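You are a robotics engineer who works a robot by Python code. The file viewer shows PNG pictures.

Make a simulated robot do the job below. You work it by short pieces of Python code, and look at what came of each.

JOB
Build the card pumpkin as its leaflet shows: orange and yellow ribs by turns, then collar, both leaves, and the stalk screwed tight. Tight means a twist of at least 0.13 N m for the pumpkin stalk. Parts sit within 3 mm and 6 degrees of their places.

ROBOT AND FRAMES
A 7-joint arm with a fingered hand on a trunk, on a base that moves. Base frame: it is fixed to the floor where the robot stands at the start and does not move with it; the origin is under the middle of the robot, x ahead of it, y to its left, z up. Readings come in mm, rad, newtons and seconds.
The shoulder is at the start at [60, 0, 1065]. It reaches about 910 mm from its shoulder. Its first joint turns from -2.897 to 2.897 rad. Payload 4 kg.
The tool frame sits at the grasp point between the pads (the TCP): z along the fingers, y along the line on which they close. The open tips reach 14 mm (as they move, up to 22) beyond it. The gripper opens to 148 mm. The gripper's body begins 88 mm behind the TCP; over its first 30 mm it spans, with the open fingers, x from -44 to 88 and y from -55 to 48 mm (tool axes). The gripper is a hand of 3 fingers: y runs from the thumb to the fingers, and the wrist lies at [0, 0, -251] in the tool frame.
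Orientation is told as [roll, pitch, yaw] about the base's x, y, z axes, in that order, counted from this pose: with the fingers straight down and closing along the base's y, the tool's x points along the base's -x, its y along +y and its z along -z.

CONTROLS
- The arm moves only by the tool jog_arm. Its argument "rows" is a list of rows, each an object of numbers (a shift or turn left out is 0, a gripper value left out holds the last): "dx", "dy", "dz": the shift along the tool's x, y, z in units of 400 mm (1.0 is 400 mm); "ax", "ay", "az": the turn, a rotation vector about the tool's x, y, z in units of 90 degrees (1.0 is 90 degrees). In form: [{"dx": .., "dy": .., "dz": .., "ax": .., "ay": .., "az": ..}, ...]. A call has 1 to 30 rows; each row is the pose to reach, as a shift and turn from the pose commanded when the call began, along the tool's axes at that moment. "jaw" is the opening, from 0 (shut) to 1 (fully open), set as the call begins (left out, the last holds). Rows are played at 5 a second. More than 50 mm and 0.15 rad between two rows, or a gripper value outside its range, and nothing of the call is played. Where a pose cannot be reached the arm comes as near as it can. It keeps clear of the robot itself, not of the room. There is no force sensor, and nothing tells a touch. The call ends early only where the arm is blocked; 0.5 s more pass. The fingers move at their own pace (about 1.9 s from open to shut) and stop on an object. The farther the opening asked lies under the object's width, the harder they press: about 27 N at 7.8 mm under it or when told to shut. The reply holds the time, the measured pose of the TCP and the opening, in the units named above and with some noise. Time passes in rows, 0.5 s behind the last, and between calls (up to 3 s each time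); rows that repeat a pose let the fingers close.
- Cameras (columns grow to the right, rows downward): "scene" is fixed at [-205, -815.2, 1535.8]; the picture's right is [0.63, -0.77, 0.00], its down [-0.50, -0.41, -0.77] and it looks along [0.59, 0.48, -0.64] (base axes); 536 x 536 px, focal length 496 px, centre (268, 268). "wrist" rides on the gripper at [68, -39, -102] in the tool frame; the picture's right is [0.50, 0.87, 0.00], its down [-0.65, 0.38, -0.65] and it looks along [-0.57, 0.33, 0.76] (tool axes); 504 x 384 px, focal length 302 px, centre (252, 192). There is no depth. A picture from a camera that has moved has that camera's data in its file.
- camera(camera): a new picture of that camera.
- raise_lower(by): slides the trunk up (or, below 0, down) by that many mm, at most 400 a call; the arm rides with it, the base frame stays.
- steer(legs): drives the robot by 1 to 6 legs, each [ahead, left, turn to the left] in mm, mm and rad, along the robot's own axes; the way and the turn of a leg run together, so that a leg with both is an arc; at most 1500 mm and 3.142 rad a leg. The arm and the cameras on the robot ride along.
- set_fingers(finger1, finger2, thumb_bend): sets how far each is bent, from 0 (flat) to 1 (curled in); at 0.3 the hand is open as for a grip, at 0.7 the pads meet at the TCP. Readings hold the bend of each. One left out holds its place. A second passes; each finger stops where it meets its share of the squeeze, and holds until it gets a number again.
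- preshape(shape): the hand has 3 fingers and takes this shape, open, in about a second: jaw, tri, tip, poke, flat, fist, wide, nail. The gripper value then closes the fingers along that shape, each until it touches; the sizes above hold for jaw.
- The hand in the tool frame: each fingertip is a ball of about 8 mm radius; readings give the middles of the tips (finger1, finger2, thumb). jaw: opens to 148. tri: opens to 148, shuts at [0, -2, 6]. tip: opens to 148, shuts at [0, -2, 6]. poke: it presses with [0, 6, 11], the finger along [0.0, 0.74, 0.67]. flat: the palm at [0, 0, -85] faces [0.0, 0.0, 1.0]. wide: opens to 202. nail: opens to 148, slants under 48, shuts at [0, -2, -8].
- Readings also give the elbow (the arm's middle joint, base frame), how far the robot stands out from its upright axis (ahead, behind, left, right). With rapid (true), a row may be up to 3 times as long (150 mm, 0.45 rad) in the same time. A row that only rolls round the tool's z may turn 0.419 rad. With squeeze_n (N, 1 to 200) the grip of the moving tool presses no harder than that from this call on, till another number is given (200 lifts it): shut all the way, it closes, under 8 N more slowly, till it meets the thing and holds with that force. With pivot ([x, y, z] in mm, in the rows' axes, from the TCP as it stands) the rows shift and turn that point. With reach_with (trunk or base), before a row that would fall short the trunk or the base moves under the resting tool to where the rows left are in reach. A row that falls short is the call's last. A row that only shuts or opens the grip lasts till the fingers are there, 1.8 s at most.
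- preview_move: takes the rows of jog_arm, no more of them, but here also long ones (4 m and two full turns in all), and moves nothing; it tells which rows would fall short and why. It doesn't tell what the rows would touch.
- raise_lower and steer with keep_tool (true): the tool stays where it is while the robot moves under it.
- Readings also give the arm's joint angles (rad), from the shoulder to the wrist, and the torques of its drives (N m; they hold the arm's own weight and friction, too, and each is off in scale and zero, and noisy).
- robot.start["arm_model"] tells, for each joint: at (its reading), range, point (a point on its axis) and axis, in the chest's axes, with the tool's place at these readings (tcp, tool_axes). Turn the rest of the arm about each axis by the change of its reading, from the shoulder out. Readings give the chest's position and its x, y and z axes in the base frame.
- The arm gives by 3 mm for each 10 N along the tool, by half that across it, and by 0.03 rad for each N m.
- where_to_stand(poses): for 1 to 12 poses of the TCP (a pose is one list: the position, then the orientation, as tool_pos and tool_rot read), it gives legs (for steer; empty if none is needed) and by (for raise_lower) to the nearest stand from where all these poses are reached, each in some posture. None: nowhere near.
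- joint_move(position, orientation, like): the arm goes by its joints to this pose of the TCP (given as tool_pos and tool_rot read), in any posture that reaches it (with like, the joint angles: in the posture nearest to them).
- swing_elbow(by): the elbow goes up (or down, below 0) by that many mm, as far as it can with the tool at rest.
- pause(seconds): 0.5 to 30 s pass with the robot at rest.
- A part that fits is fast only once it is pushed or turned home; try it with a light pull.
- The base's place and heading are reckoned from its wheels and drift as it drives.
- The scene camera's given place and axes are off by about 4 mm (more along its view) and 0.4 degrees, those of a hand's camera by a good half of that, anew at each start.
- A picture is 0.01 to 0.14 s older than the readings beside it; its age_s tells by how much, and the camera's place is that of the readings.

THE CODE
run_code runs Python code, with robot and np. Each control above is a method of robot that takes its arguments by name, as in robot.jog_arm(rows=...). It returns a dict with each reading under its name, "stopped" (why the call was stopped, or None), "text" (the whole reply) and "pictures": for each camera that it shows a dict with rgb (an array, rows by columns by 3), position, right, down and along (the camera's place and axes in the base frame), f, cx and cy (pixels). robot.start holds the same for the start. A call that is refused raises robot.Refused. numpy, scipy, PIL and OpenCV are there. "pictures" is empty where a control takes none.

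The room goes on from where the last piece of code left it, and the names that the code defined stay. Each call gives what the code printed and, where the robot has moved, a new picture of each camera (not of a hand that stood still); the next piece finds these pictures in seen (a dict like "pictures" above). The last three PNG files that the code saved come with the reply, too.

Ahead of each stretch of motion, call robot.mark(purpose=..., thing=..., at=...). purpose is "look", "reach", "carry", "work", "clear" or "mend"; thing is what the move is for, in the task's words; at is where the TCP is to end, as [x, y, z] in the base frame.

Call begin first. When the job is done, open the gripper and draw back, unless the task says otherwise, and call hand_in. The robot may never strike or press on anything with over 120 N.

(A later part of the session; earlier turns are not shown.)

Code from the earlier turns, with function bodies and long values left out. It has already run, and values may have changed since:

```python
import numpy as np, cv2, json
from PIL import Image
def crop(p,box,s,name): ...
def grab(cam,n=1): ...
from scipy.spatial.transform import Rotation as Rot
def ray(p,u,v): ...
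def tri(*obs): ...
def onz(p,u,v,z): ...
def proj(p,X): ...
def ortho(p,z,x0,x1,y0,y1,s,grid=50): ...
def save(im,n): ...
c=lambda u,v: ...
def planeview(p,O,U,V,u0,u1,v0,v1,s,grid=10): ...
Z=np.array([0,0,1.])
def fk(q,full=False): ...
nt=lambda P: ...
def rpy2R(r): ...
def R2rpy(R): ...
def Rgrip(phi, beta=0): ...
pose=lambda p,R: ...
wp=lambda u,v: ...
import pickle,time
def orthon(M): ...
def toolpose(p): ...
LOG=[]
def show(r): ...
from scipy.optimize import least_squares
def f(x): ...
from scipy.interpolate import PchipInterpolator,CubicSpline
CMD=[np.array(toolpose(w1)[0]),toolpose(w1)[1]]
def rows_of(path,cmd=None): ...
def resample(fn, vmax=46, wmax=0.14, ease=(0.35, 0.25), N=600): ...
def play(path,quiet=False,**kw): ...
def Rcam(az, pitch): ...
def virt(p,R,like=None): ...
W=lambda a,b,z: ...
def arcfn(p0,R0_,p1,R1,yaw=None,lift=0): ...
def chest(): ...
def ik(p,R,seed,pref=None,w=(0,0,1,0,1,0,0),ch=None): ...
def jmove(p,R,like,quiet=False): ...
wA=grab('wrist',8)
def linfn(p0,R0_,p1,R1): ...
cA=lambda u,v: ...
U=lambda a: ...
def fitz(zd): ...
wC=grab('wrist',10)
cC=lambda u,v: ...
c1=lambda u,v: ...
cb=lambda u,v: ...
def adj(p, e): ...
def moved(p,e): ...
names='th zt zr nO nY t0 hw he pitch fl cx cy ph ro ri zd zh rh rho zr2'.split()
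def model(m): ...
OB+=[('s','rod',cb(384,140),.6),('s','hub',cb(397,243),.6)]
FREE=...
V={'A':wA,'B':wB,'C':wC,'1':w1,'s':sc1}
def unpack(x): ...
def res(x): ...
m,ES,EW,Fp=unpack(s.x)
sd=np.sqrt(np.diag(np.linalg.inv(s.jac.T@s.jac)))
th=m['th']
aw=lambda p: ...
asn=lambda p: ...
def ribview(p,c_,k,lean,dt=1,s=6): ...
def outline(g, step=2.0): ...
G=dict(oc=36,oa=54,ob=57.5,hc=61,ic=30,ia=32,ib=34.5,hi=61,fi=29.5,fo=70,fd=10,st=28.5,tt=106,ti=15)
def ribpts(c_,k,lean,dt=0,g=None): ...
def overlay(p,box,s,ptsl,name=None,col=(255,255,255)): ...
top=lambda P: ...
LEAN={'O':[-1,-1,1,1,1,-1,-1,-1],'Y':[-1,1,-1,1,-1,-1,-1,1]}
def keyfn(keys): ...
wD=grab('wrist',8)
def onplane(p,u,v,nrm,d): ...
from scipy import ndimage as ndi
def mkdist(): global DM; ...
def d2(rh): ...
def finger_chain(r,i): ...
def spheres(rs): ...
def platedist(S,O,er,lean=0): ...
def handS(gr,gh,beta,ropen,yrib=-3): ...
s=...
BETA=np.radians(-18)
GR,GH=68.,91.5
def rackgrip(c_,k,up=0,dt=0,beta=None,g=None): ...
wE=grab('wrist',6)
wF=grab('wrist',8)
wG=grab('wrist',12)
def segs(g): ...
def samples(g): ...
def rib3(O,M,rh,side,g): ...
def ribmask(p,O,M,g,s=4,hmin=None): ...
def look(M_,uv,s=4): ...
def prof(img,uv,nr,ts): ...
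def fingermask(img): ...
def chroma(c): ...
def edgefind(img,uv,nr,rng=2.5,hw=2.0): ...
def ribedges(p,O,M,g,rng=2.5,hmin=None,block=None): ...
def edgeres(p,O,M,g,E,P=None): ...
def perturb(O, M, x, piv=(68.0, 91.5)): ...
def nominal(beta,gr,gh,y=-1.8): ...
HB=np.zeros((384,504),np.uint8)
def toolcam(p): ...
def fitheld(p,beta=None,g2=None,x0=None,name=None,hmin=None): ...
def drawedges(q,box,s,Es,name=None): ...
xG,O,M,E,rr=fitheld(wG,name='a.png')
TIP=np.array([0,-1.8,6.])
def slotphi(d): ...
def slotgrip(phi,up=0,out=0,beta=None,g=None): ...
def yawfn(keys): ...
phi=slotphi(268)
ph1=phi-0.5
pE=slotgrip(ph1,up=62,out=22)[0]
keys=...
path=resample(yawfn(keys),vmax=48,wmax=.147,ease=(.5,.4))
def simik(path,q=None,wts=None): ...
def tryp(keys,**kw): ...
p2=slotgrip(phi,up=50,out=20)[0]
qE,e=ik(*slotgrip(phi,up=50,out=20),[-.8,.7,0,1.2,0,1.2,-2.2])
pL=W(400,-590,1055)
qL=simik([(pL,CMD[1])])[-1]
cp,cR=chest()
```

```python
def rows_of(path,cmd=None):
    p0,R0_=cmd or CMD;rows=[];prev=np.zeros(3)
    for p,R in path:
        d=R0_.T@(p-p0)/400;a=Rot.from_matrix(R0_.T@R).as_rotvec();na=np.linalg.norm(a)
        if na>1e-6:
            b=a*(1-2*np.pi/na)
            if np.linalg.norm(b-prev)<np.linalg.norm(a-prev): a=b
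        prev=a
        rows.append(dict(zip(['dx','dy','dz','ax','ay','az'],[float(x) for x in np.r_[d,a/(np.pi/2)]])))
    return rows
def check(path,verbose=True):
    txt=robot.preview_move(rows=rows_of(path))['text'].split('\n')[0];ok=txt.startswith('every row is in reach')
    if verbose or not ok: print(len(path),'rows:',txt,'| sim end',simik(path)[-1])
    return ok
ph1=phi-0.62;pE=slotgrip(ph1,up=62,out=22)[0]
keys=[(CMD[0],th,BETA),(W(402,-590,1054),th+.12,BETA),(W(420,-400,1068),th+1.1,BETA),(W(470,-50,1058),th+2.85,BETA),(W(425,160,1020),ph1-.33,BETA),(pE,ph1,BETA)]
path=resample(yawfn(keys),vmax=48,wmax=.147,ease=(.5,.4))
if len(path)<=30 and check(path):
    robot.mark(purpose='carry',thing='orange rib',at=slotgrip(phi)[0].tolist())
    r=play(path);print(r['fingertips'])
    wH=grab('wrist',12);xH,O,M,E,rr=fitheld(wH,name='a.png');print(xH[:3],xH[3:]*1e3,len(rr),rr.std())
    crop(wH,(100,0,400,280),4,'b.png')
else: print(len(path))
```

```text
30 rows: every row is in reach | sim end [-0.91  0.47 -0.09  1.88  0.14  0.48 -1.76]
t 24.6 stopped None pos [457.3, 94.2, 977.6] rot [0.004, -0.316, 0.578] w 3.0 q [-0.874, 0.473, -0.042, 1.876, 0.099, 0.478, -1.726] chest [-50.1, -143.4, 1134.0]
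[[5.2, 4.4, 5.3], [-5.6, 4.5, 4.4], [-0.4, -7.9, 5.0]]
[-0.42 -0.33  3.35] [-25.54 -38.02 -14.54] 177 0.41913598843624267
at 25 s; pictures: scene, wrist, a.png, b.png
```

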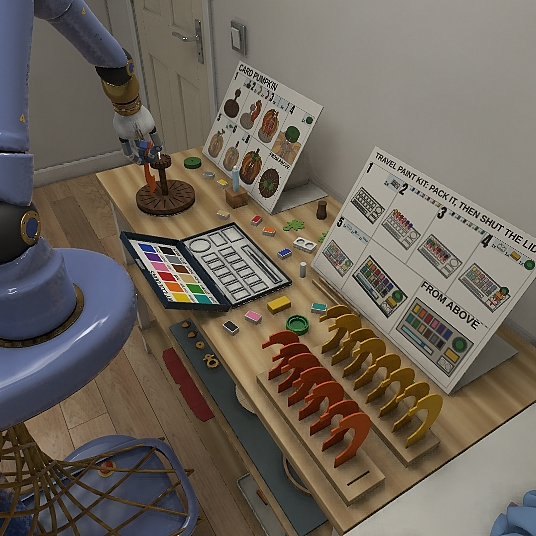

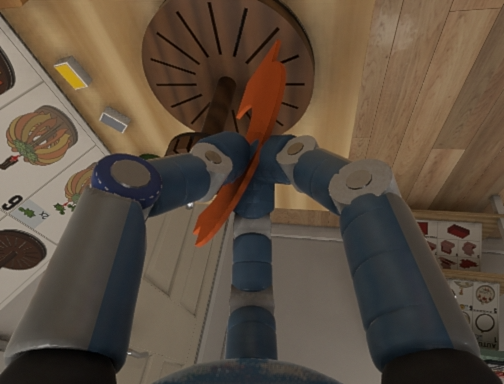

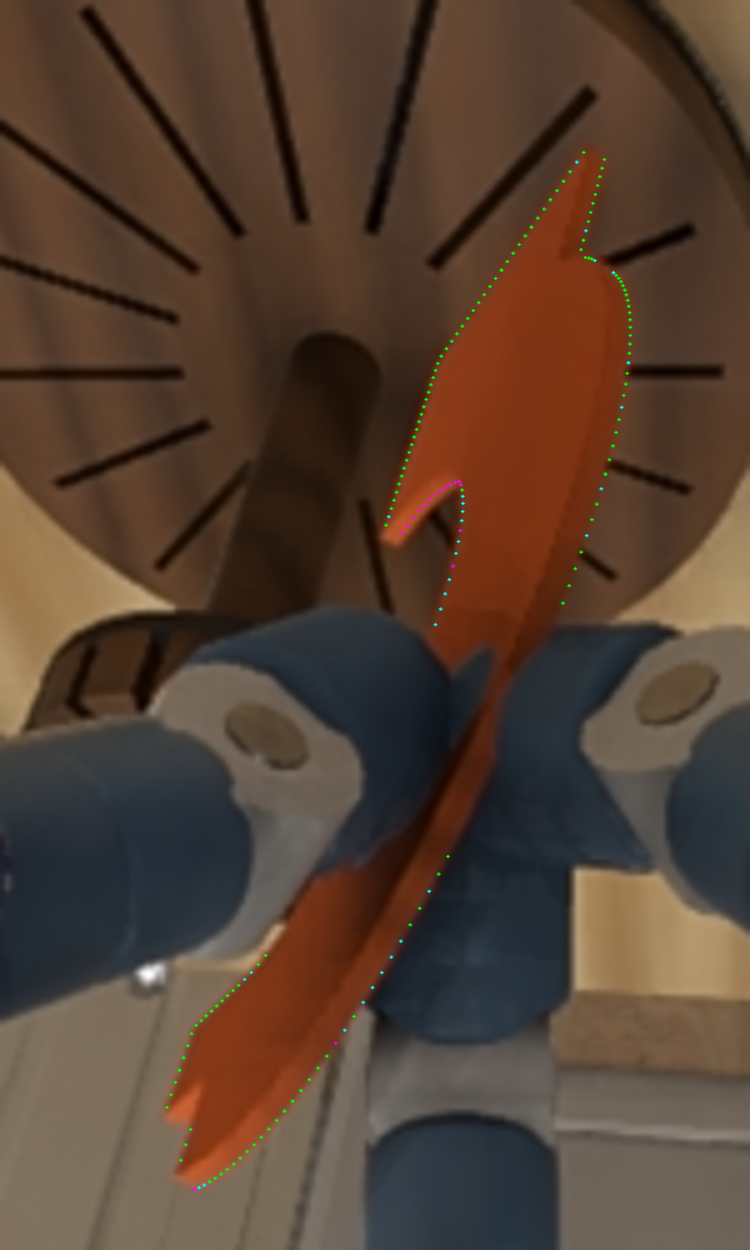

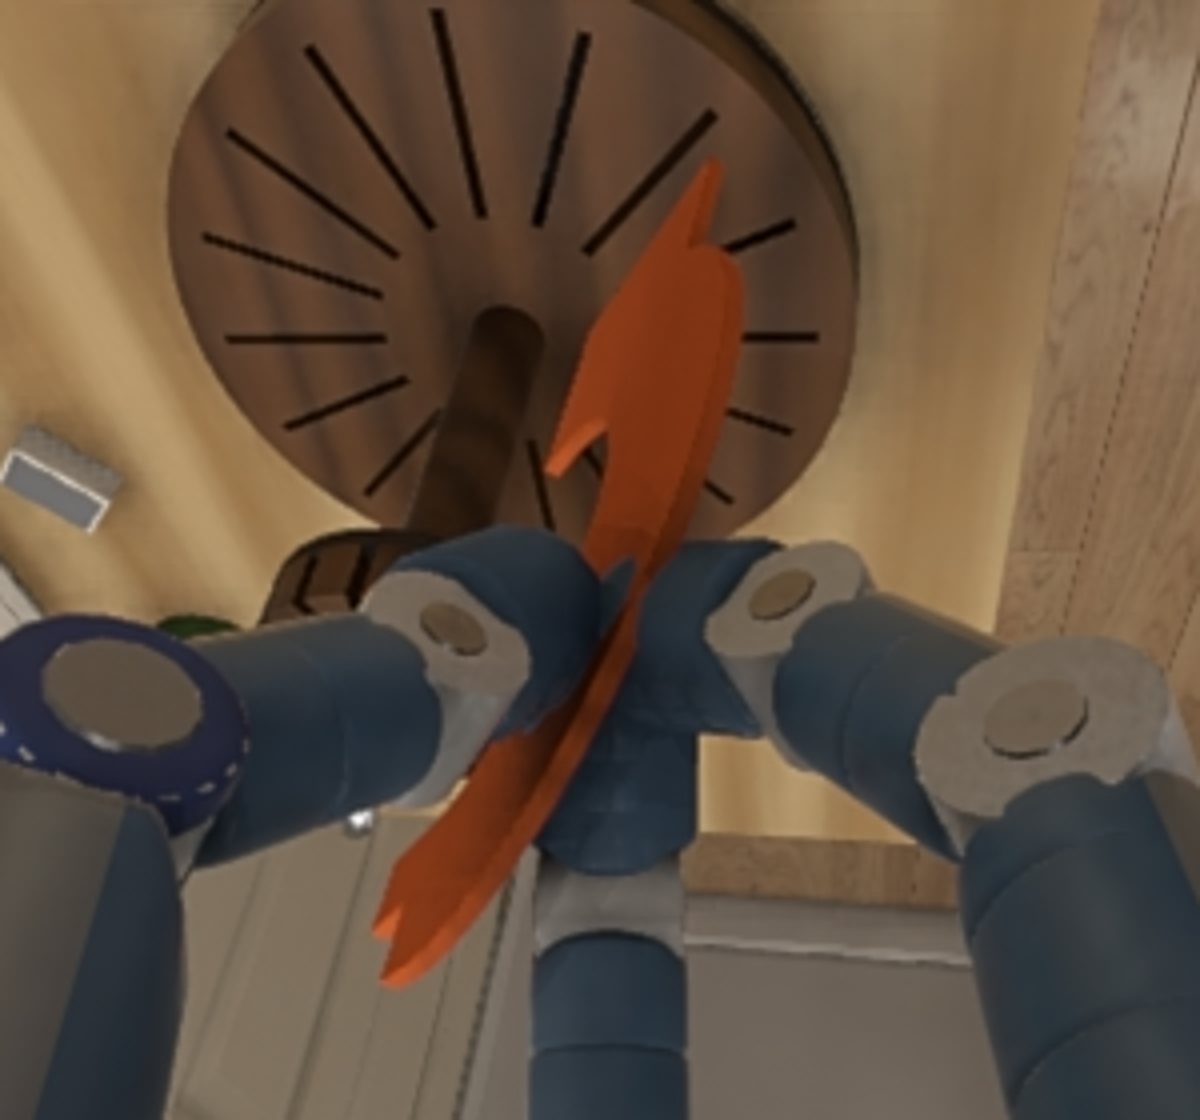

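```python
m.update(Rd=82.5,rp=8.5,hh=12.,sw=2.4,rrod=2.5,tx=0.,ty=0.)
def corepts(m):
    X=[];T=[];K=[];I=[]
    def add(x,t_,kind,idx):
        X.append(x);T.append(np.broadcast_to(t_,x.shape));K.extend([kind]*len(x));I.extend([idx]*len(x))
    for k in range(16):
        e=U(np.array(m['ph']+k*np.pi/8));s_=np.cross(Z,e)
        add(np.linspace(m['ri']+3,m['ro']-3,12)[:,None]*e+m['zd']*Z,e,0,k)
        add((m['ri']*e+m['zd']*Z)[None],s_,1,k);add((m['ro']*e+m['zd']*Z)[None],s_,1,k)
        add(np.linspace(m['rh']+2,m['rho']-2,5)[:,None]*e+m['zh']*Z,e,2,k)
        add(m['rho']*e+np.linspace(m['zh']-m['hh']+2.5,m['zh']-2.5,4)[:,None]*Z,Z,3,k)
        add((m['rh']*e+m['zh']*Z)[None],s_,4,k)
        a=m['ph']+(k+np.array([.35,.5,.65]))*np.pi/8;add(m['rho']*U(a)+m['zh']*Z,np.cross(Z,U(a)),5,k)
    a=np.linspace(0,2*np.pi,120,endpoint=False);add(m['Rd']*U(a)+m['zd']*Z,np.cross(Z,U(a)),6,-1)
    X=np.vstack(X);hz=X[:,2]-m['zd']
    X=X+np.c_[m['cx']+m['tx']*hz,m['cy']+m['ty']*hz,-(X[:,0]*m['tx']+X[:,1]*m['ty'])]
    return X,np.vstack(T),np.array(K),np.array(I)
def cylmask(p,c0,r_,z0,z1,im,s=4):
    a=np.linspace(0,2*np.pi,48);P=np.vstack([c0+r_*U(a)+z*Z for z in (z0,z1)])
    cv2.fillConvexPoly(im,cv2.convexHull(np.round(proj(p,P)*s).astype(np.int32)),1)
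def hitsrib(cam,X,O,M,mg):
    d=X-cam;den=d@M[:,1];out=np.zeros(len(X),bool)
    for off in np.linspace(-1-mg,1+mg,5):
        s_=((O-cam)@M[:,1]+off)/den;q=cam+s_[:,None]*d-O
        out|=(s_>0)&(s_<1.02)&(d2(np.c_[q@M[:,0],q@M[:,2]])<mg)
    return out
def coreedges(p,m,rng=2.,ribs=(),hand=True,used=()):
    X,T,K,I=corepts(m);uv=proj(p,X);tt=proj(p,X+T*.1)-uv;ln=np.linalg.norm(tt,axis=1);tt/=ln[:,None];nr=np.c_[tt[:,1],-tt[:,0]]
    h,w=p['rgb'].shape[:2];c0=np.array([m['cx'],m['cy'],0]);ok=(uv[:,0]>5)&(uv[:,0]<w-5)&(uv[:,1]>5)&(uv[:,1]<h-5)
    mk=np.zeros((h*4,w*4),np.uint8);cylmask(p,c0,m['rrod']+2,m['zh'],m['zr2']+2,mk);ok&=look(mk,uv)==0
    cylmask(p,c0,m['rp']+3,m['zd'],m['zh'],mk);cylmask(p,c0,m['rho']+2.5,m['zh']-m['hh']-4,m['zh']+2,mk)
    ok&=(look(mk,uv)==0)|np.isin(K,(2,3,4,5))
    rad=X-c0;rad[:,2]=0;rad/=np.linalg.norm(rad,axis=1)[:,None];vw=p['position']-X;vh=vw.copy();vh[:,2]=0;fc=(rad*vh).sum(1)/np.linalg.norm(vh,axis=1)
    ok&=(K!=3)|(fc>.55)
    ok&=(K!=2)|(fc>-.2)
    ok&=(K!=6)|(fc<-.15)
    ok&=(K!=5)|(np.abs(fc)>.3)
    ok&=~np.isin(I,used)
    for O,M in ribs: ok&=~hitsrib(p['position'],X,O,M,2.2)
    if hand is True: ok&=look(cv2.dilate(HB,np.ones((7,7),np.uint8)),uv,1)==0
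    elif hand is not False: ok&=look(hand,uv,1)==0
    i=np.where(ok)[0];off=np.full(len(i),np.nan);wt=np.ones(len(i));wid=np.full(len(i),np.nan)
    if len(i)==0: return dict(i=i,uv=uv[i],nr=nr[i],w=wt,K=K[i],I=I[i],wid=wid)
    st=np.isin(K[i],(1,4,5,6))
    if st.any():
        o,con,_,_=edgefind(p['rgb'],uv[i[st]],nr[i[st]],rng);off[st]=o;wt[st]=np.minimum(1,con/30)*np.where(K[i[st]]==6,.6,.5)
    ts=np.arange(-9,9.01,.25);pr=prof(p['rgb'],uv[i],nr[i],ts).sum(2)/3
    pw=np.abs(((proj(p,X[i]+np.cross(Z,rad[i])*m['sw']/2)-uv[i])*nr[i]).sum(1))
    for j in np.where(~st)[0]:
        sm=ndi.gaussian_filter1d(pr[j],2+pw[j]*2);c_=np.argmin(sm+1e3*(np.abs(ts)>rng));k=int((pw[j]+1.6)*4)
        if c_-k-2<0 or c_+k+3>len(ts): continue
        a=pr[j,c_-k-2:c_-k+1].mean();b=pr[j,c_+k:c_+k+3].mean();bg=np.linspace(a,b,2*k+1);d=1-pr[j,c_-k:c_+k+1]/bg
        if d.max()<.35 or abs(a-b)>.3*max(a,b): continue
        dd=np.maximum(d-.08,0);off[j]=(dd*ts[c_-k:c_+k+1]).sum()/dd.sum();wid[j]=d.sum()*.25/pw[j]*m['sw']/2/d.max();wt[j]=min(1,d.max()*bg.mean()/25)
    g_=np.isfinite(off);i=i[g_]
    return dict(i=i,uv=uv[i]+nr[i]*off[g_,None],nr=nr[i],w=wt[g_],K=K[i],I=I[i],wid=wid[g_])
def coreres(p,X,E): return ((proj(p,X[E['i']])-E['uv'])*E['nr']).sum(1)
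def held_world(p,O,M):
    tp,R=toolpose(p);return tp+R@O,R@M
HO=np.zeros((384,504),np.uint8);HO[:,:110]=1;HO[:,395:]=1;HO[255:,228:275]=1
def fitcore(p,m,keys=('cx','cy','ph'),rngs=(4,2.5,1.5),sig=None,**kw):
    q=adj(p,EW);m2=dict(m);sg=np.array([(sig or {}).get(k,.05 if k in('ph','tx','ty') else 10) for k in keys]);x00=np.array([m[k] for k in keys])
    for rng in rngs:
        E=coreedges(q,m2,rng,**kw)
        def f(x): return np.r_[coreres(q,corepts({**m2,**dict(zip(keys,x))})[0],E)*E['w']/.15,(x-x00)/sg]
        s=least_squares(f,[m2[k] for k in keys],loss='cauchy',f_scale=1.5 if rng<3 else 8,x_scale='jac');m2.update(zip(keys,s.x))
    return m2,E,coreres(q,corepts(m2)[0],E)
mA,EA,rA=fitcore(wA,m,keys=('cx','cy','ph','zh','Rd','ri','ro','rh','rho'),hand=HO)
mH,EH,rH=fitcore(wH,mA,keys=('cx','cy','ph','zd'),ribs=[held_world(wH,O,M)])
for mm,E_,r_ in((mA,EA,rA),(mH,EH,rH)):
    print({k:round(float(mm[k]),3) for k in('cx','cy','ph','zd','zh','Rd','ri','ro','rh','rho')},len(r_),[(k,round(r_[E_['K']==k].std(),2)) for k in range(7) if (E_['K']==k).any()],np.nanmedian(E_['wid']))
drawedges(wA,(180,60,330,235),6,[(EA,rA)],'a.png');drawedges(wH,(130,0,330,170),6,[(EH,rH)],'b.png');
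```

```text
{'cx': 536.086, 'cy': 141.692, 'ph': 3.556, 'zd': 819.048, 'zh': 926.14, 'Rd': 80.671, 'ri': 30.597, 'ro': 72.495, 'rh': 16.331, 'rho': 28.202} 339 [(0, np.float64(0.06)), (1, np.float64(0.12)), (2, np.float64(0.08)), (3, np.float64(0.16)), (4, np.float64(0.1)), (5, np.float64(0.52)), (6, np.float64(0.12))] 2.546863917905865
{'cx': 536.202, 'cy': 139.951, 'ph': 3.556, 'zd': 819.305, 'zh': 926.14, 'Rd': 80.671, 'ri': 30.597, 'ro': 72.495, 'rh': 16.331, 'rho': 28.202} 179 [(0, np.float64(0.06)), (1, np.float64(0.15)), (6, np.float64(0.1))] 2.46605921611348
at 25 s; pictures: a.png, b.png
```

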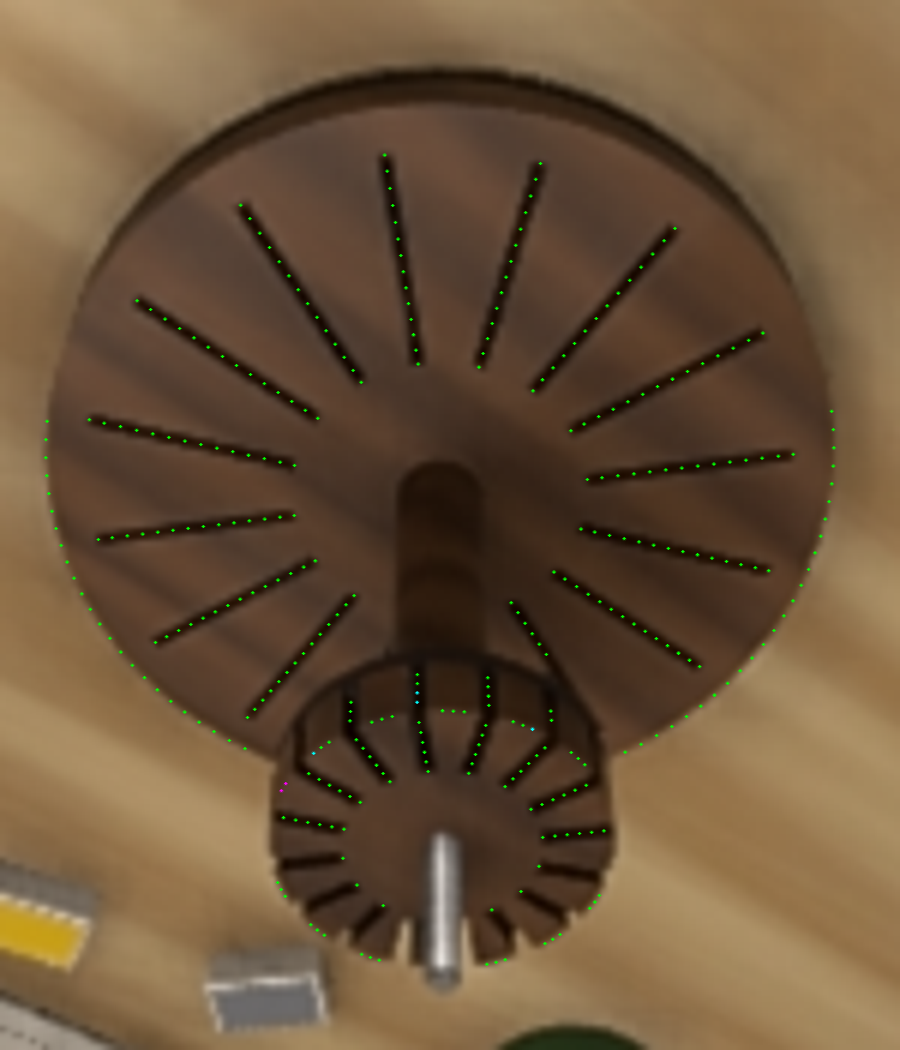

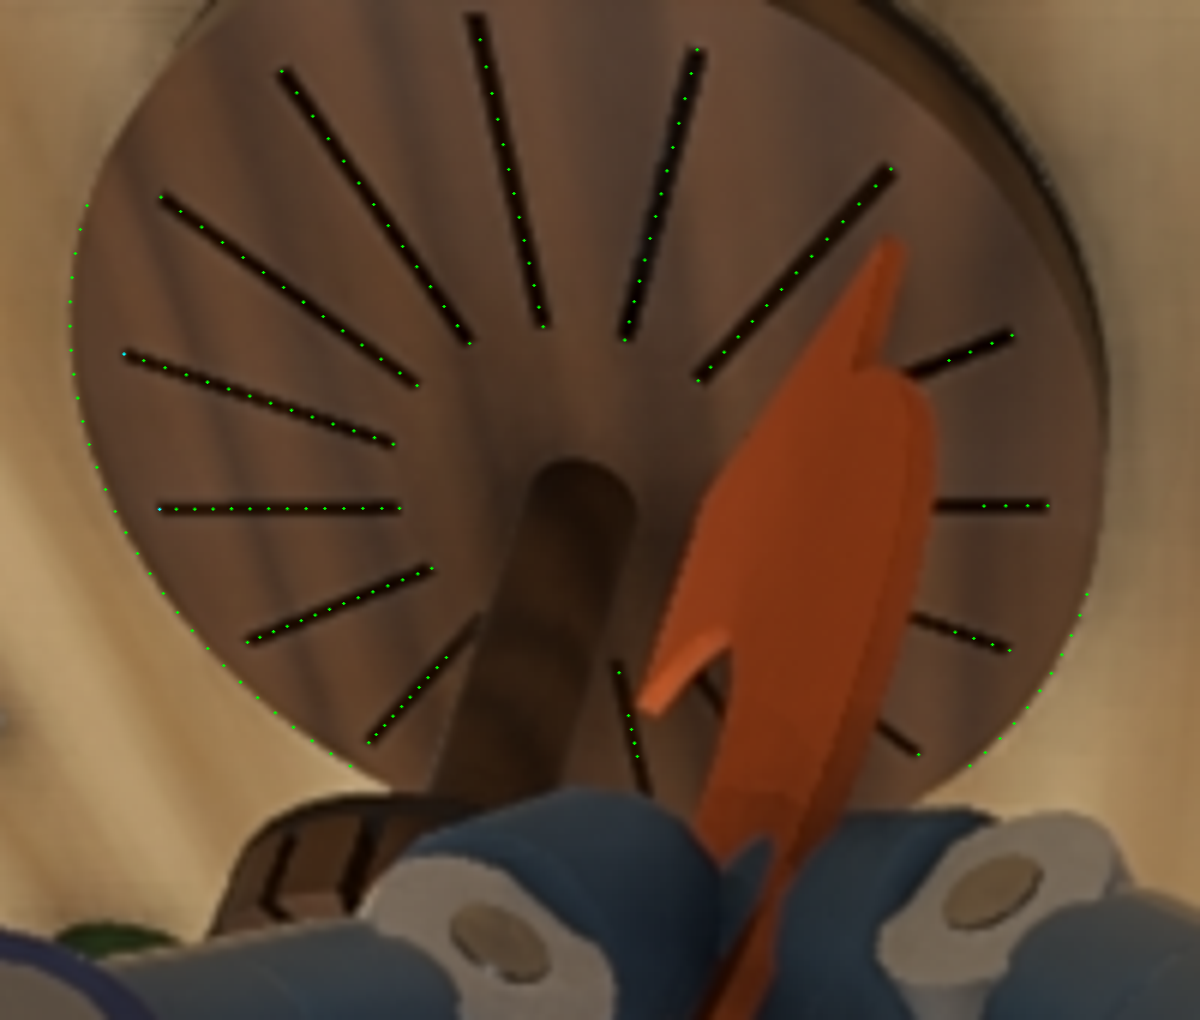

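```python
m.update({k:mA[k] for k in('zh','Rd','ri','ro','rh','rho')})
def rackpose(m,c_,k,lean,dn=0,dt=0):
    n_=U(np.array(m['th']));t_=np.cross(Z,n_);up=Z*np.cos(lean)+t_*np.sin(lean)
    return (m['n'+c_]-50+dn)*n_+(m['t0']-k*m['pitch']+dt)*t_+m['zr']*Z,np.stack([n_,np.cross(up,n_),up],1)
def colmask(img):
    f=img.astype(float);return cv2.dilate(((f[...,2]>f[...,0]*1.05+1)).astype(np.uint8),np.ones((5,5),np.uint8))
HD=np.zeros((384,504),np.uint8);cv2.fillPoly(HD,[np.array([(0,384),(0,140),(160,135),(178,118),(215,114),(235,130),(236,160),(200,185),(130,215),(125,384)])],1);HD[112:,262:]=1;HD[175:,226:]=1
HOC=HO.copy()
RV=[('C',wC,'O',0,HOC),('C',wC,'Y',0,HOC),('D',wD,'O',7,HD),('D',wD,'O',5,HD),('D',wD,'O',4,HD),('E',wE,'O',7,HD),('E',wE,'O',5,HD),('G',wG,'O',5,HD),('H',wH,None,0,HB),('G',wG,None,0,HB)]
ribkeys=sorted({(c_,k) for _,_,c_,k,_ in RV if c_})
RP={key:np.array([.031*LEAN[key[0]][key[1]],0,0]) for key in ribkeys};HP={'G':xG.copy(),'H':xH.copy()}
mk_=names+['Rd'];gk=['oc','oa','ob','hc','ic','ia','ib','hi','fo','fd','st','tt','ti','T']
O0,M0=nominal(BETA,GR,GH)
CV={'A':(wA,dict(hand=HO)),'H':(wH,dict(ribs=[held_world(wH,O,M)]))}
def pack(): return np.r_[[m[k] for k in mk_],[G[k] for k in gk],ES,EW,np.ravel([RP[k] for k in ribkeys]),HP['G'],HP['H'],np.ravel(list(Fp.values()))]
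def unpk(x):
    i=0
    def take(k):
        nonlocal i;i+=k;return x[i-k:i]
    m2={**m,**dict(zip(mk_,take(len(mk_))))};g={**G,**dict(zip(gk,take(len(gk))))};es=take(6);ew=take(6)
    rp={k:take(3) for k in ribkeys};hp={'G':take(6),'H':take(6)};fp=dict(zip(FREE,x[i:].reshape(-1,3)));return m2,g,es,ew,rp,hp,fp
def ribcam(nm,p,c_,k,m2,ew,rp,hp):
    if c_: return adj(p,ew),rackpose(m2,c_,k,*rp[(c_,k)])
    q=adj(virt(np.zeros(3),np.eye(3)),ew);q['rgb']=p['rgb'];return q,perturb(O0,M0,hp[nm])
OB2=[o for o in OB if o[0]!='A' or o[1]=='rod']
OB2=[o for o in OB2 if not(o[0]=='C' and o[1][1].isdigit())]
OB2+=[('D','YfFt',(727/2.6,97/2.6),.4),('E','OfBt',(60+995/4,175/4),.4),('E','OfBb',(60+998/4,112/4),.4),('F','OfBt',(150+798/5,20+123/5),.4),('F','OfBb',(150+804/5,20+48/5),.4),('G','O7i',(160+461/5,202/5),.4)]
V.update(D=wD,E=wE,F=wF,G=wG,H=wH)
for rng in (3.5,2.5,1.5):
    Es=[]
    for nm,p,c_,k,blk in RV:
        q,(O_,M_)=ribcam(nm,p,c_,k,m,EW,RP,HP);b=blk.copy()
        if c_:
            for cc in 'OY':
                for kk in range(8):
                    if (cc,kk)!=(c_,k) and abs(kk-k)<4 and not(nm=='G' and kk==7):
                        O2,M2=rackpose(m,cc,kk,.031*LEAN[cc][kk])
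                        if ((rib3(O2,M2,OL,np.zeros(len(OL)),G)-q['position'])@q['along']).min()>15 and not (nm=='C' and False):
                            b|=cv2.dilate(ribmask(q,O2,M2,G,1,hmin=0),np.ones((5,5),np.uint8))
        Es.append(ribedges(q,O_,M_,G,rng,hmin=0 if c_ else None,block=b))
    Ec={k:coreedges(adj(p,EW),m,rng,**kw) for k,(p,kw) in CV.items()}
    def res(x,split=False):
        m2,g,es,ew,rp,hp,fp=unpk(x);P=model(m2);cams={k:adj(v,es if k=='s' else ew) for k,v in V.items()};S_=samples(g)[0];X=corepts(m2)[0]
        r=[np.ravel([(proj(cams[a],P[k])-uv)/sg for a,k,uv,sg in OB2]),np.ravel([(proj(cams[a],fp[k])-uv)/.7 for k,o in FREE.items() for a,uv in o])]
        for (nm,p,c_,k,_),E_ in zip(RV,Es):
            q,(O_,M_)=ribcam(nm,p,c_,k,m2,ew,rp,hp);r.append(edgeres(q,O_,M_,g,E_,S_)*E_['w']/.3)
        for k in CV: r.append(coreres(cams[k],X,Ec[k])*Ec[k]['w']/.2)
        r.append(np.r_[es[:3]/6,es[3:]/.01,ew[:3]/2,ew[3:]/.004,np.ravel([rp[k]/[.05,.5,.15] for k in ribkeys]),np.ravel([hp[k]/[2,2,2,.05,.02,.05] for k in hp]),(m2['pitch']-32)/.1,[(g[k]-G[k])/3 for k in gk]])
        return r if split else np.concatenate(r)
    s=least_squares(res,pack(),loss='cauchy',f_scale=2 if rng<3 else 5,x_scale='jac',max_nfev=15)
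    m,G,ES,EW,RP,HP,Fp=unpk(s.x);mkdist();OL=outline(G,1.)
    print([(len(a),round(float(np.sqrt(np.mean(a**2))),2) if len(a) else 0) for a in res(s.x,True)])
sd=np.sqrt(np.diag(np.linalg.pinv(s.jac.T@s.jac)))
print({k:(round(float(m[k]),3),round(float(e),2)) for k,e in zip(mk_,sd)});print({k:(round(float(G[k]),2),round(float(e),2)) for k,e in zip(gk,sd[len(mk_):])})
i=len(mk_)+len(gk)+6;print('EW',EW[:3],EW[3:]*1e3,sd[i:i+3],sd[i+3:i+6]*1e3,'ES',ES[:3],ES[3:]*1e3);print({k:v*[1e3,1,1] for k,v in RP.items()},{k:v*[1,1,1,1e3,1e3,1e3] for k,v in HP.items()})
```

```text
Traceback (most recent call last):
  File "code32", line 38, in <module>
    if ((rib3(O2,M2,OL,np.zeros(len(OL)),G)-q['position'])@q['along']).min()>15 and not (nm=='C' and False):
                    ^^
NameError: name 'OL' is not defined
at 25 s; pictures: none, as the robot has not moved
```

```python
OL=outline(G,1.)
def BA(rngs=(3.5,2.5,1.5)):
    global m,G,ES,EW,RP,HP,Fp,OL,Es,Ec
    for rng in rngs:
        Es=[]
        for nm,p,c_,k,blk in RV:
            q,(O_,M_)=ribcam(nm,p,c_,k,m,EW,RP,HP);b=blk.copy()
            if c_:
                for cc in 'OY':
                    for kk in range(8):
                        if (cc,kk)!=(c_,k) and abs(kk-k)<4 and not(nm=='G' and kk==7):
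                            O2,M2=rackpose(m,cc,kk,.031*LEAN[cc][kk])
                            if ((rib3(O2,M2,OL,np.zeros(len(OL)),G)-q['position'])@q['along']).min()>15:
                                b|=cv2.dilate(ribmask(q,O2,M2,G,1,hmin=0),np.ones((5,5),np.uint8))
            Es.append(ribedges(q,O_,M_,G,rng,hmin=0 if c_ else None,block=b))
        Ec={k:coreedges(adj(p,EW),m,rng,**kw) for k,(p,kw) in CV.items()}
        def res(x,split=False):
            m2,g,es,ew,rp,hp,fp=unpk(x);P=model(m2);cams={k:adj(v,es if k=='s' else ew) for k,v in V.items()};S_=samples(g)[0];X=corepts(m2)[0]
            r=[np.ravel([(proj(cams[a],P[k])-uv)/sg for a,k,uv,sg in OB2]),np.ravel([(proj(cams[a],fp[k])-uv)/.7 for k,o in FREE.items() for a,uv in o])]
            for (nm,p,c_,k,_),E_ in zip(RV,Es):
                q,(O_,M_)=ribcam(nm,p,c_,k,m2,ew,rp,hp);r.append(edgeres(q,O_,M_,g,E_,S_)*E_['w']/.3)
            for k in CV: r.append(coreres(cams[k],X,Ec[k])*Ec[k]['w']/.2)
            r.append(np.r_[es[:3]/6,es[3:]/.01,ew[:3]/2,ew[3:]/.004,np.ravel([rp[k]/[.05,.5,.15] for k in ribkeys]),np.ravel([hp[k]/[2,2,2,.05,.02,.05] for k in hp]),(m2['pitch']-32)/.1,[(g[k]-G[k])/3 for k in gk]])
            return r if split else np.concatenate(r)
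        s=least_squares(res,pack(),loss='cauchy',f_scale=2 if rng<3 else 5,x_scale='jac',max_nfev=15)
        m,G,ES,EW,RP,HP,Fp=unpk(s.x);mkdist();OL=outline(G,1.)
        print([(len(a),round(float(np.sqrt(np.mean(a**2))),2) if len(a) else 0) for a in res(s.x,True)])
    sd=np.sqrt(np.diag(np.linalg.pinv(s.jac.T@s.jac)))
    print({k:(round(float(m[k]),3),round(float(e),2)) for k,e in zip(mk_,sd)});print({k:(round(float(G[k]),2),round(float(e),2)) for k,e in zip(gk,sd[len(mk_):])})
    i=len(mk_)+len(gk)+6;print('EW',EW[:3],EW[3:]*1e3,sd[i:i+3],sd[i+3:i+6]*1e3,'ES',ES[:3],ES[3:]*1e3);print({k:v*[1e3,1,1] for k,v in RP.items()},{k:v*[1,1,1,1e3,1e3,1e3] for k,v in HP.items()})
t0_=time.time();BA();print(time.time()-t0_)
def resv(j):
    nm,p,c_,k,_=RV[j];q,(O_,M_)=ribcam(nm,p,c_,k,m,EW,RP,HP);return Es[j],edgeres(q,O_,M_,G,Es[j])
drawedges(wC,(140,135,360,235),6,[resv(0),resv(1)],'a.png');drawedges(wH,(160,10,310,260),5,[resv(8)],'b.png');drawedges(wE,(40,0,300,260),4,[resv(5),resv(6)],'c.png');
```

```text
[(140, 1.43), (36, 0.38), (115, 1.48), (84, 1.24), (105, 1.58), (128, 7.18), (129, 4.04), (138, 2.58), (83, 3.62), (71, 7.71), (176, 1.58), (175, 2.29), (341, 0.65), (180, 0.79), (54, 1.8)]
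[(140, 1.27), (36, 0.35), (122, 2.0), (86, 0.68), (103, 0.72), (134, 3.26), (131, 6.07), (145, 1.56), (85, 0.93), (78, 1.65), (176, 0.85), (175, 2.38), (339, 0.7), (179, 0.42), (54, 1.86)]
[(140, 1.27), (36, 0.36), (117, 2.01), (82, 0.52), (100, 0.68), (131, 0.64), (111, 3.27), (139, 0.64), (81, 0.85), (79, 0.85), (173, 0.79), (175, 1.17), (342, 0.64), (178, 0.43), (54, 1.91)]
{'th': (-0.343, 0.0), 'zt': (799.546, 0.45), 'zr': (817.117, 0.37), 'nO': (396.18, 0.3), 'nY': (512.106, 0.35), 't0': (-370.291, 0.31), 'hw': (34.867, 0.17), 'he': (20.46, 0.23), 'pitch': (31.958, 0.06), 'fl': (20.554, 0.42), 'cx': (538.772, 0.19), 'cy': (141.68, 0.23), 'ph': (3.555, 0.0), 'ro': (73.554, 0.23), 'ri': (31.0, 0.13), 'zd': (816.86, 0.69), 'zh': (924.812, 0.42), 'rh': (16.557, 0.13), 'rho': (28.619, 0.11), 'zr2': (953.599, 0.62), 'Rd': (81.802, 0.24)}
{'oc': (38.48, 0.25), 'oa': (52.21, 0.25), 'ob': (58.17, 0.15), 'hc': (60.04, 0.35), 'ic': (31.26, 0.5), 'ia': (31.8, 0.52), 'ib': (35.28, 0.13), 'hi': (60.13, 0.36), 'fo': (69.92, 0.14), 'fd': (11.46, 0.52), 'st': (29.71, 0.18), 'tt': (105.28, 0.39), 'ti': (15.83, 0.17), 'T': (2.46, 0.03)}
EW [ 0.68  0.66 -4.11] [-2.65 -0.83  1.03] [0.15 0.21 0.34] [0.52 0.37 0.51] ES [6.18 0.88 1.07] [2.68 4.13 0.85]
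{('O', 0): array([-7.63, -0.39, -0.08]), ('O', 4): array([ 6.8 , -1.56,  1.73]), ('O', 5): array([-20.9 ,  -1.55,   0.11]), ('O', 7): array([-23.94,  -1.4 ,  -0.54]), ('Y', 0): array([-24.34,  -0.44,  -0.18])} {'G': array([ -1.45,   0.64,   3.75,  -8.75, -25.28,  -8.1 ]), 'H': array([ -1.24,   0.79,   4.12, -33.88, -30.46, -10.36])}
19.589313745498657
at 25 s; pictures: a.png, b.png, c.png
```

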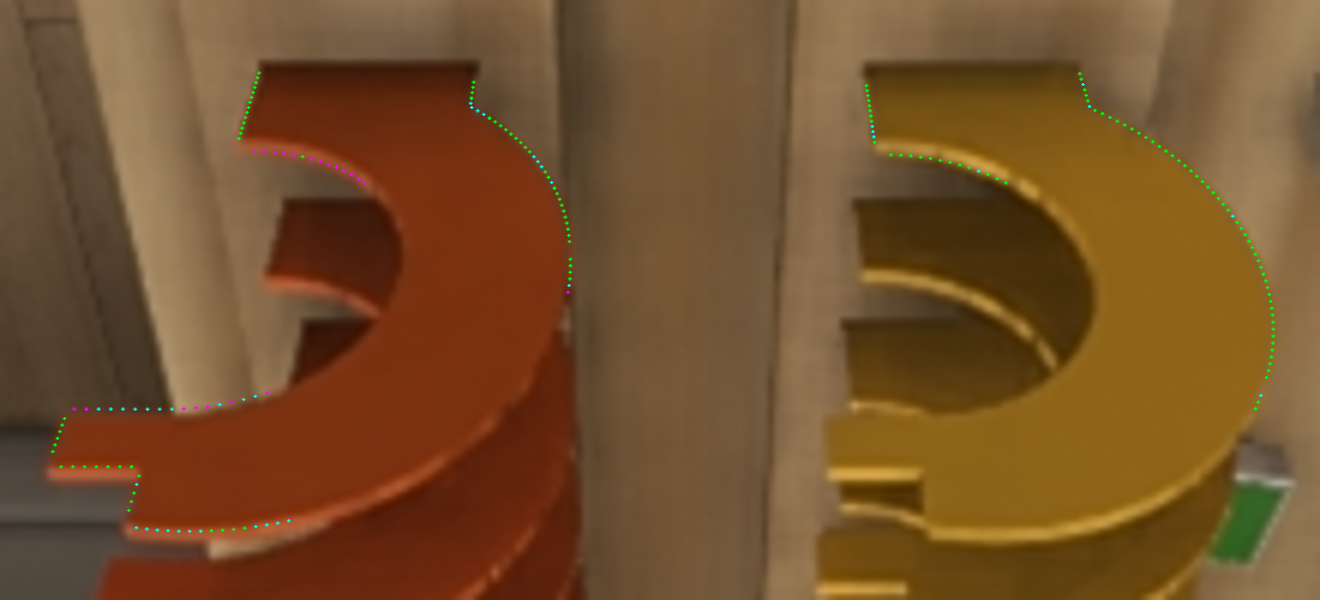

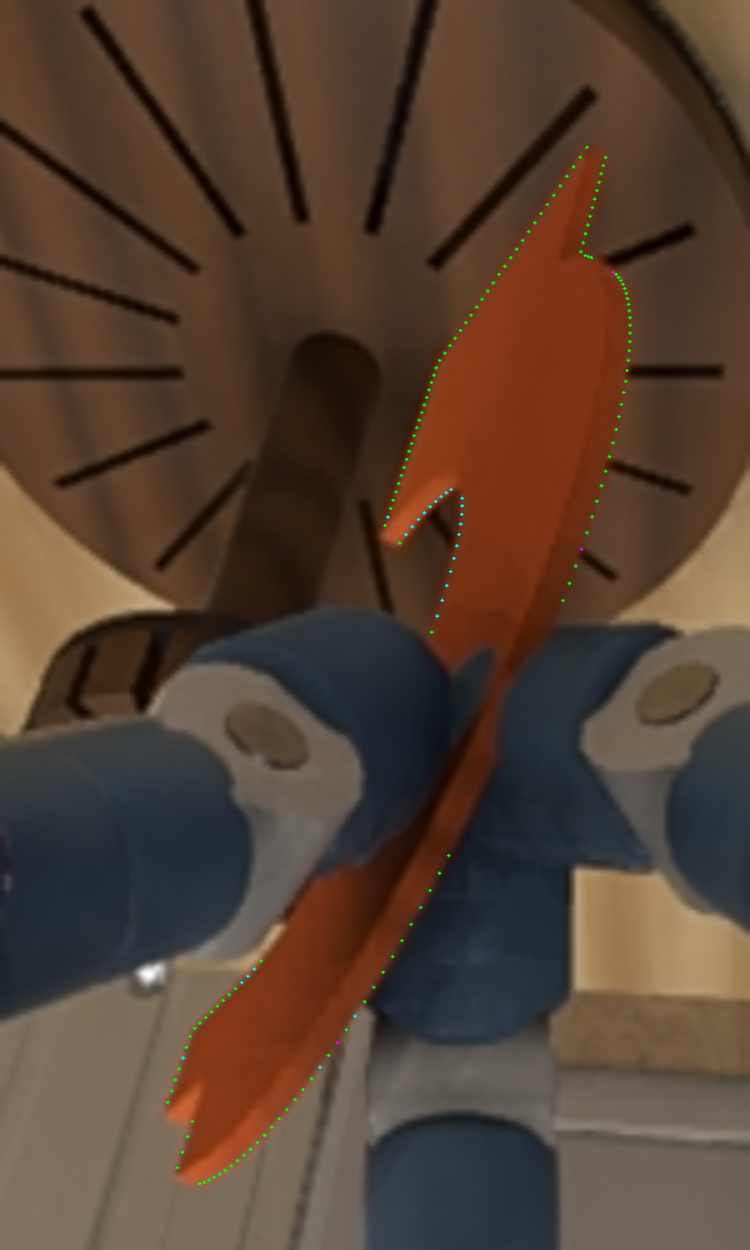

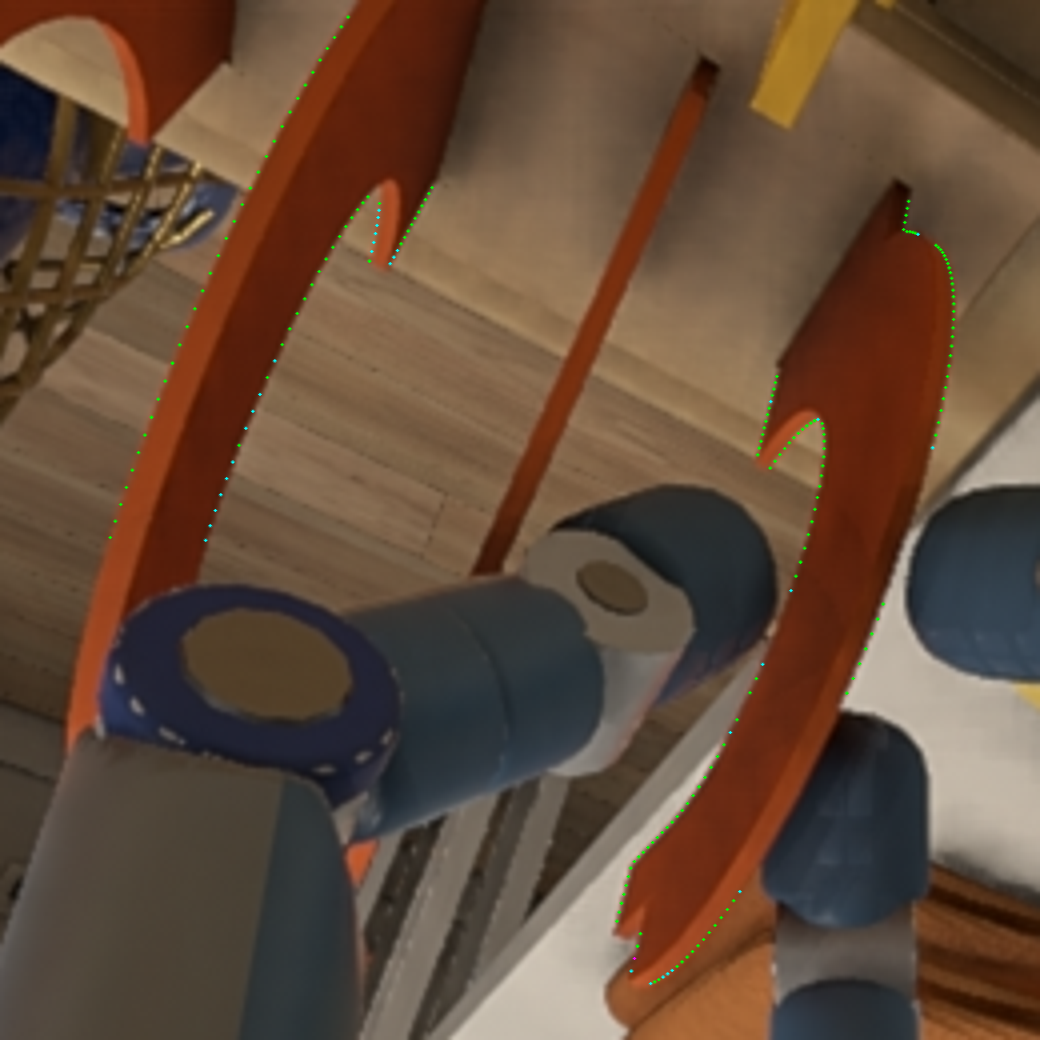

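```python
def ribness(c,col):
    s=c.sum(-1)+20
    return (c[...,0]-c[...,1])/s/.33 if col=='O' else (c[...,1]-c[...,2])/s/.27
def edgefind_rib(img,uv,nr,rng,col):
    hw=1.6;ts=np.arange(-rng-hw-1,rng+hw+1.01,.25);pr=prof(img,uv,nr,ts);k=int(hw*4+.5);rb=np.minimum(ribness(pr,col),.8)
    out=np.full(len(uv),np.nan);con=np.zeros(len(uv));ci=np.zeros((len(uv),3));co=ci.copy()
    gr=rb[:,:-6]-rb[:,6:];tc=ts[3:-3]
    for i in range(len(uv)):
        j=np.argmax(gr[i]*np.exp(-(tc/(1.6*rng))**2)-9*(np.abs(tc)>rng))+3
        for it in range(2):
            if j-k-1<0 or j+k+2>len(ts): out[i]=np.nan;break
            a=pr[i,j-k-1:j-k+2].mean(0);b=pr[i,j+k-1:j+k+2].mean(0);d=b-a;ci[i]=a;co[i]=b;con[i]=np.linalg.norm(d)
            ra,rb_=ribness(a,col),ribness(b,col)
            if con[i]<10 or ra<.58 or ra-rb_<.2: out[i]=np.nan;break
            # damp the brightness part, which the lit rim disturbs
            ah=a/np.linalg.norm(a);e=d-.85*ah*(d@ah)
            f=(pr[i,j-k:j+k+1]-a)@e/(d@e)-.5;z=np.where((f[:-1]<0)&(f[1:]>=0))[0]
            if not len(z): out[i]=np.nan;break
            z=z[np.argmin(np.abs(z-k))];out[i]=ts[j-k+z]+.25*f[z]/(f[z]-f[z+1]);j=int(round((out[i]-ts[0])*4))
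    return out,con,ci,co
def ribedges(p,O,M,g,rng=2.5,hmin=None,block=None,col=None):
    P,T,sid=samples(g);Nn=np.c_[T[:,1],-T[:,0]]
    mid=rib3(O,M,P,np.zeros(len(P)),g);N3=Nn[:,:1]*M[:,0]+Nn[:,1:]*M[:,2];T3=T[:,:1]*M[:,0]+T[:,1:]*M[:,2]
    near=np.sign((p['position']-O)@M[:,1]);side=np.where(((p['position']-mid)*N3).sum(1)>0,-near,near)
    X=rib3(O,M,P,side,g);uv=proj(p,X);tt=proj(p,X+T3*.1)-uv;ln=np.linalg.norm(tt,axis=1);tt/=ln[:,None];nr=np.c_[tt[:,1],-tt[:,0]]
    nr*=np.sign(((proj(p,X+N3*.1)-uv)*nr).sum(1))[:,None]
    mk=ribmask(p,O,M,g,hmin=hmin);h,w=p['rgb'].shape[:2]
    ok=(look(mk,uv+nr*1)==0)&(look(mk,uv+nr*3.2)==0)&(look(mk,uv-nr*2)==1)&(uv[:,0]>4)&(uv[:,0]<w-4)&(uv[:,1]>4)&(uv[:,1]<h-4)
    ok&=(look(mk,uv-nr*1+tt*1.2)==1)&(look(mk,uv-nr*1-tt*1.2)==1)
    if hmin is not None: ok&=P[:,1]>hmin+2
    if block is not None: ok&=(look(block,uv,1)==0)
    if col is None:
        cc=np.median(prof(p['rgb'],uv[ok],nr[ok],np.array([-3.]))[:,0],0) if ok.any() else np.ones(3);col='O' if cc[1]<.56*cc[0] else 'Y'
    off,con,ci,co=edgefind_rib(p['rgb'],uv,nr,rng,col)
    ok&=np.isfinite(off);i=np.where(ok)[0]
    return dict(i=i,side=side[i],uv=uv[i]+nr[i]*off[i,None],nr=nr[i],w=np.minimum(1,con[i]/35)*np.minimum(1,np.sqrt(ln[i]*10)),sid=sid[i],off=off[i],ci=ci[i],co=co[i])
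RP[('O',0)]=np.array([-.025,-.4,0]);RP[('O',4)]=np.array([.025,-.4,0])
BA((3.5,2.5,2,1.5))
drawedges(wC,(140,135,360,235),6,[resv(0),resv(1)],'a.png');drawedges(wH,(160,10,310,260),5,[resv(8)],'b.png');drawedges(wD,(0,0,300,220),4,[resv(2),resv(3),resv(4)],'c.png');
```

```text
[(140, 1.13), (36, 0.34), (112, 0.8), (80, 0.65), (100, 0.53), (130, 1.09), (106, 0.85), (127, 1.21), (82, 0.94), (80, 0.82), (169, 1.89), (176, 1.52), (342, 0.71), (178, 0.43), (54, 1.0)]
[(140, 1.27), (36, 0.36), (105, 0.75), (84, 0.54), (99, 0.52), (129, 1.15), (140, 1.16), (127, 0.88), (81, 0.82), (80, 0.87), (166, 1.56), (173, 1.57), (340, 0.71), (178, 0.43), (54, 1.26)]
[(140, 1.27), (36, 0.36), (111, 0.71), (80, 0.53), (100, 0.53), (129, 1.17), (135, 1.18), (129, 0.92), (81, 0.79), (80, 0.83), (164, 1.22), (175, 1.49), (342, 0.71), (178, 0.43), (54, 1.31)]
[(140, 1.27), (36, 0.36), (110, 0.69), (77, 0.51), (100, 0.53), (129, 1.09), (137, 0.77), (127, 0.89), (82, 0.81), (80, 0.84), (161, 1.12), (175, 1.39), (342, 0.65), (178, 0.43), (54, 1.3)]
{'th': (-0.342, 0.0), 'zt': (799.689, 0.44), 'zr': (817.213, 0.36), 'nO': (395.897, 0.3), 'nY': (511.774, 0.35), 't0': (-370.388, 0.3), 'hw': (34.863, 0.19), 'he': (20.382, 0.22), 'pitch': (31.977, 0.05), 'fl': (20.5, 0.42), 'cx': (538.79, 0.19), 'cy': (141.671, 0.23), 'ph': (3.555, 0.0), 'ro': (73.549, 0.23), 'ri': (31.006, 0.13), 'zd': (816.865, 0.69), 'zh': (924.767, 0.42), 'rh': (16.561, 0.13), 'rho': (28.625, 0.11), 'zr2': (953.553, 0.62), 'Rd': (81.795, 0.24)}
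{'oc': (38.26, 0.26), 'oa': (52.5, 0.25), 'ob': (58.48, 0.16), 'hc': (60.14, 0.35), 'ic': (30.23, 0.37), 'ia': (32.52, 0.38), 'ib': (35.09, 0.12), 'hi': (59.85, 0.35), 'fo': (70.27, 0.14), 'fd': (11.82, 0.53), 'st': (28.91, 0.16), 'tt': (106.81, 0.39), 'ti': (15.08, 0.15), 'T': (2.33, 0.03)}
EW [ 0.63  0.55 -4.09] [-2.97 -0.72  0.95] [0.14 0.22 0.34] [0.5  0.38 0.51] ES [6.11 0.85 1.23] [2.72 4.18 0.69]
{('O', 0): array([-24.27,  -0.28,  -0.1 ]), ('O', 4): array([34.23, -1.45,  0.91]), ('O', 5): array([-20.91,  -1.49,   0.09]), ('O', 7): array([-23.87,  -1.35,  -0.48]), ('Y', 0): array([-21.61,  -0.56,  -0.11])} {'G': array([ -1.52,   0.52,   3.02,  -8.73, -17.72,  -9.04]), 'H': array([ -1.49,   0.59,   3.35, -32.37, -24.6 , -12.62])}
at 25 s; pictures: a.png, b.png, c.png
```

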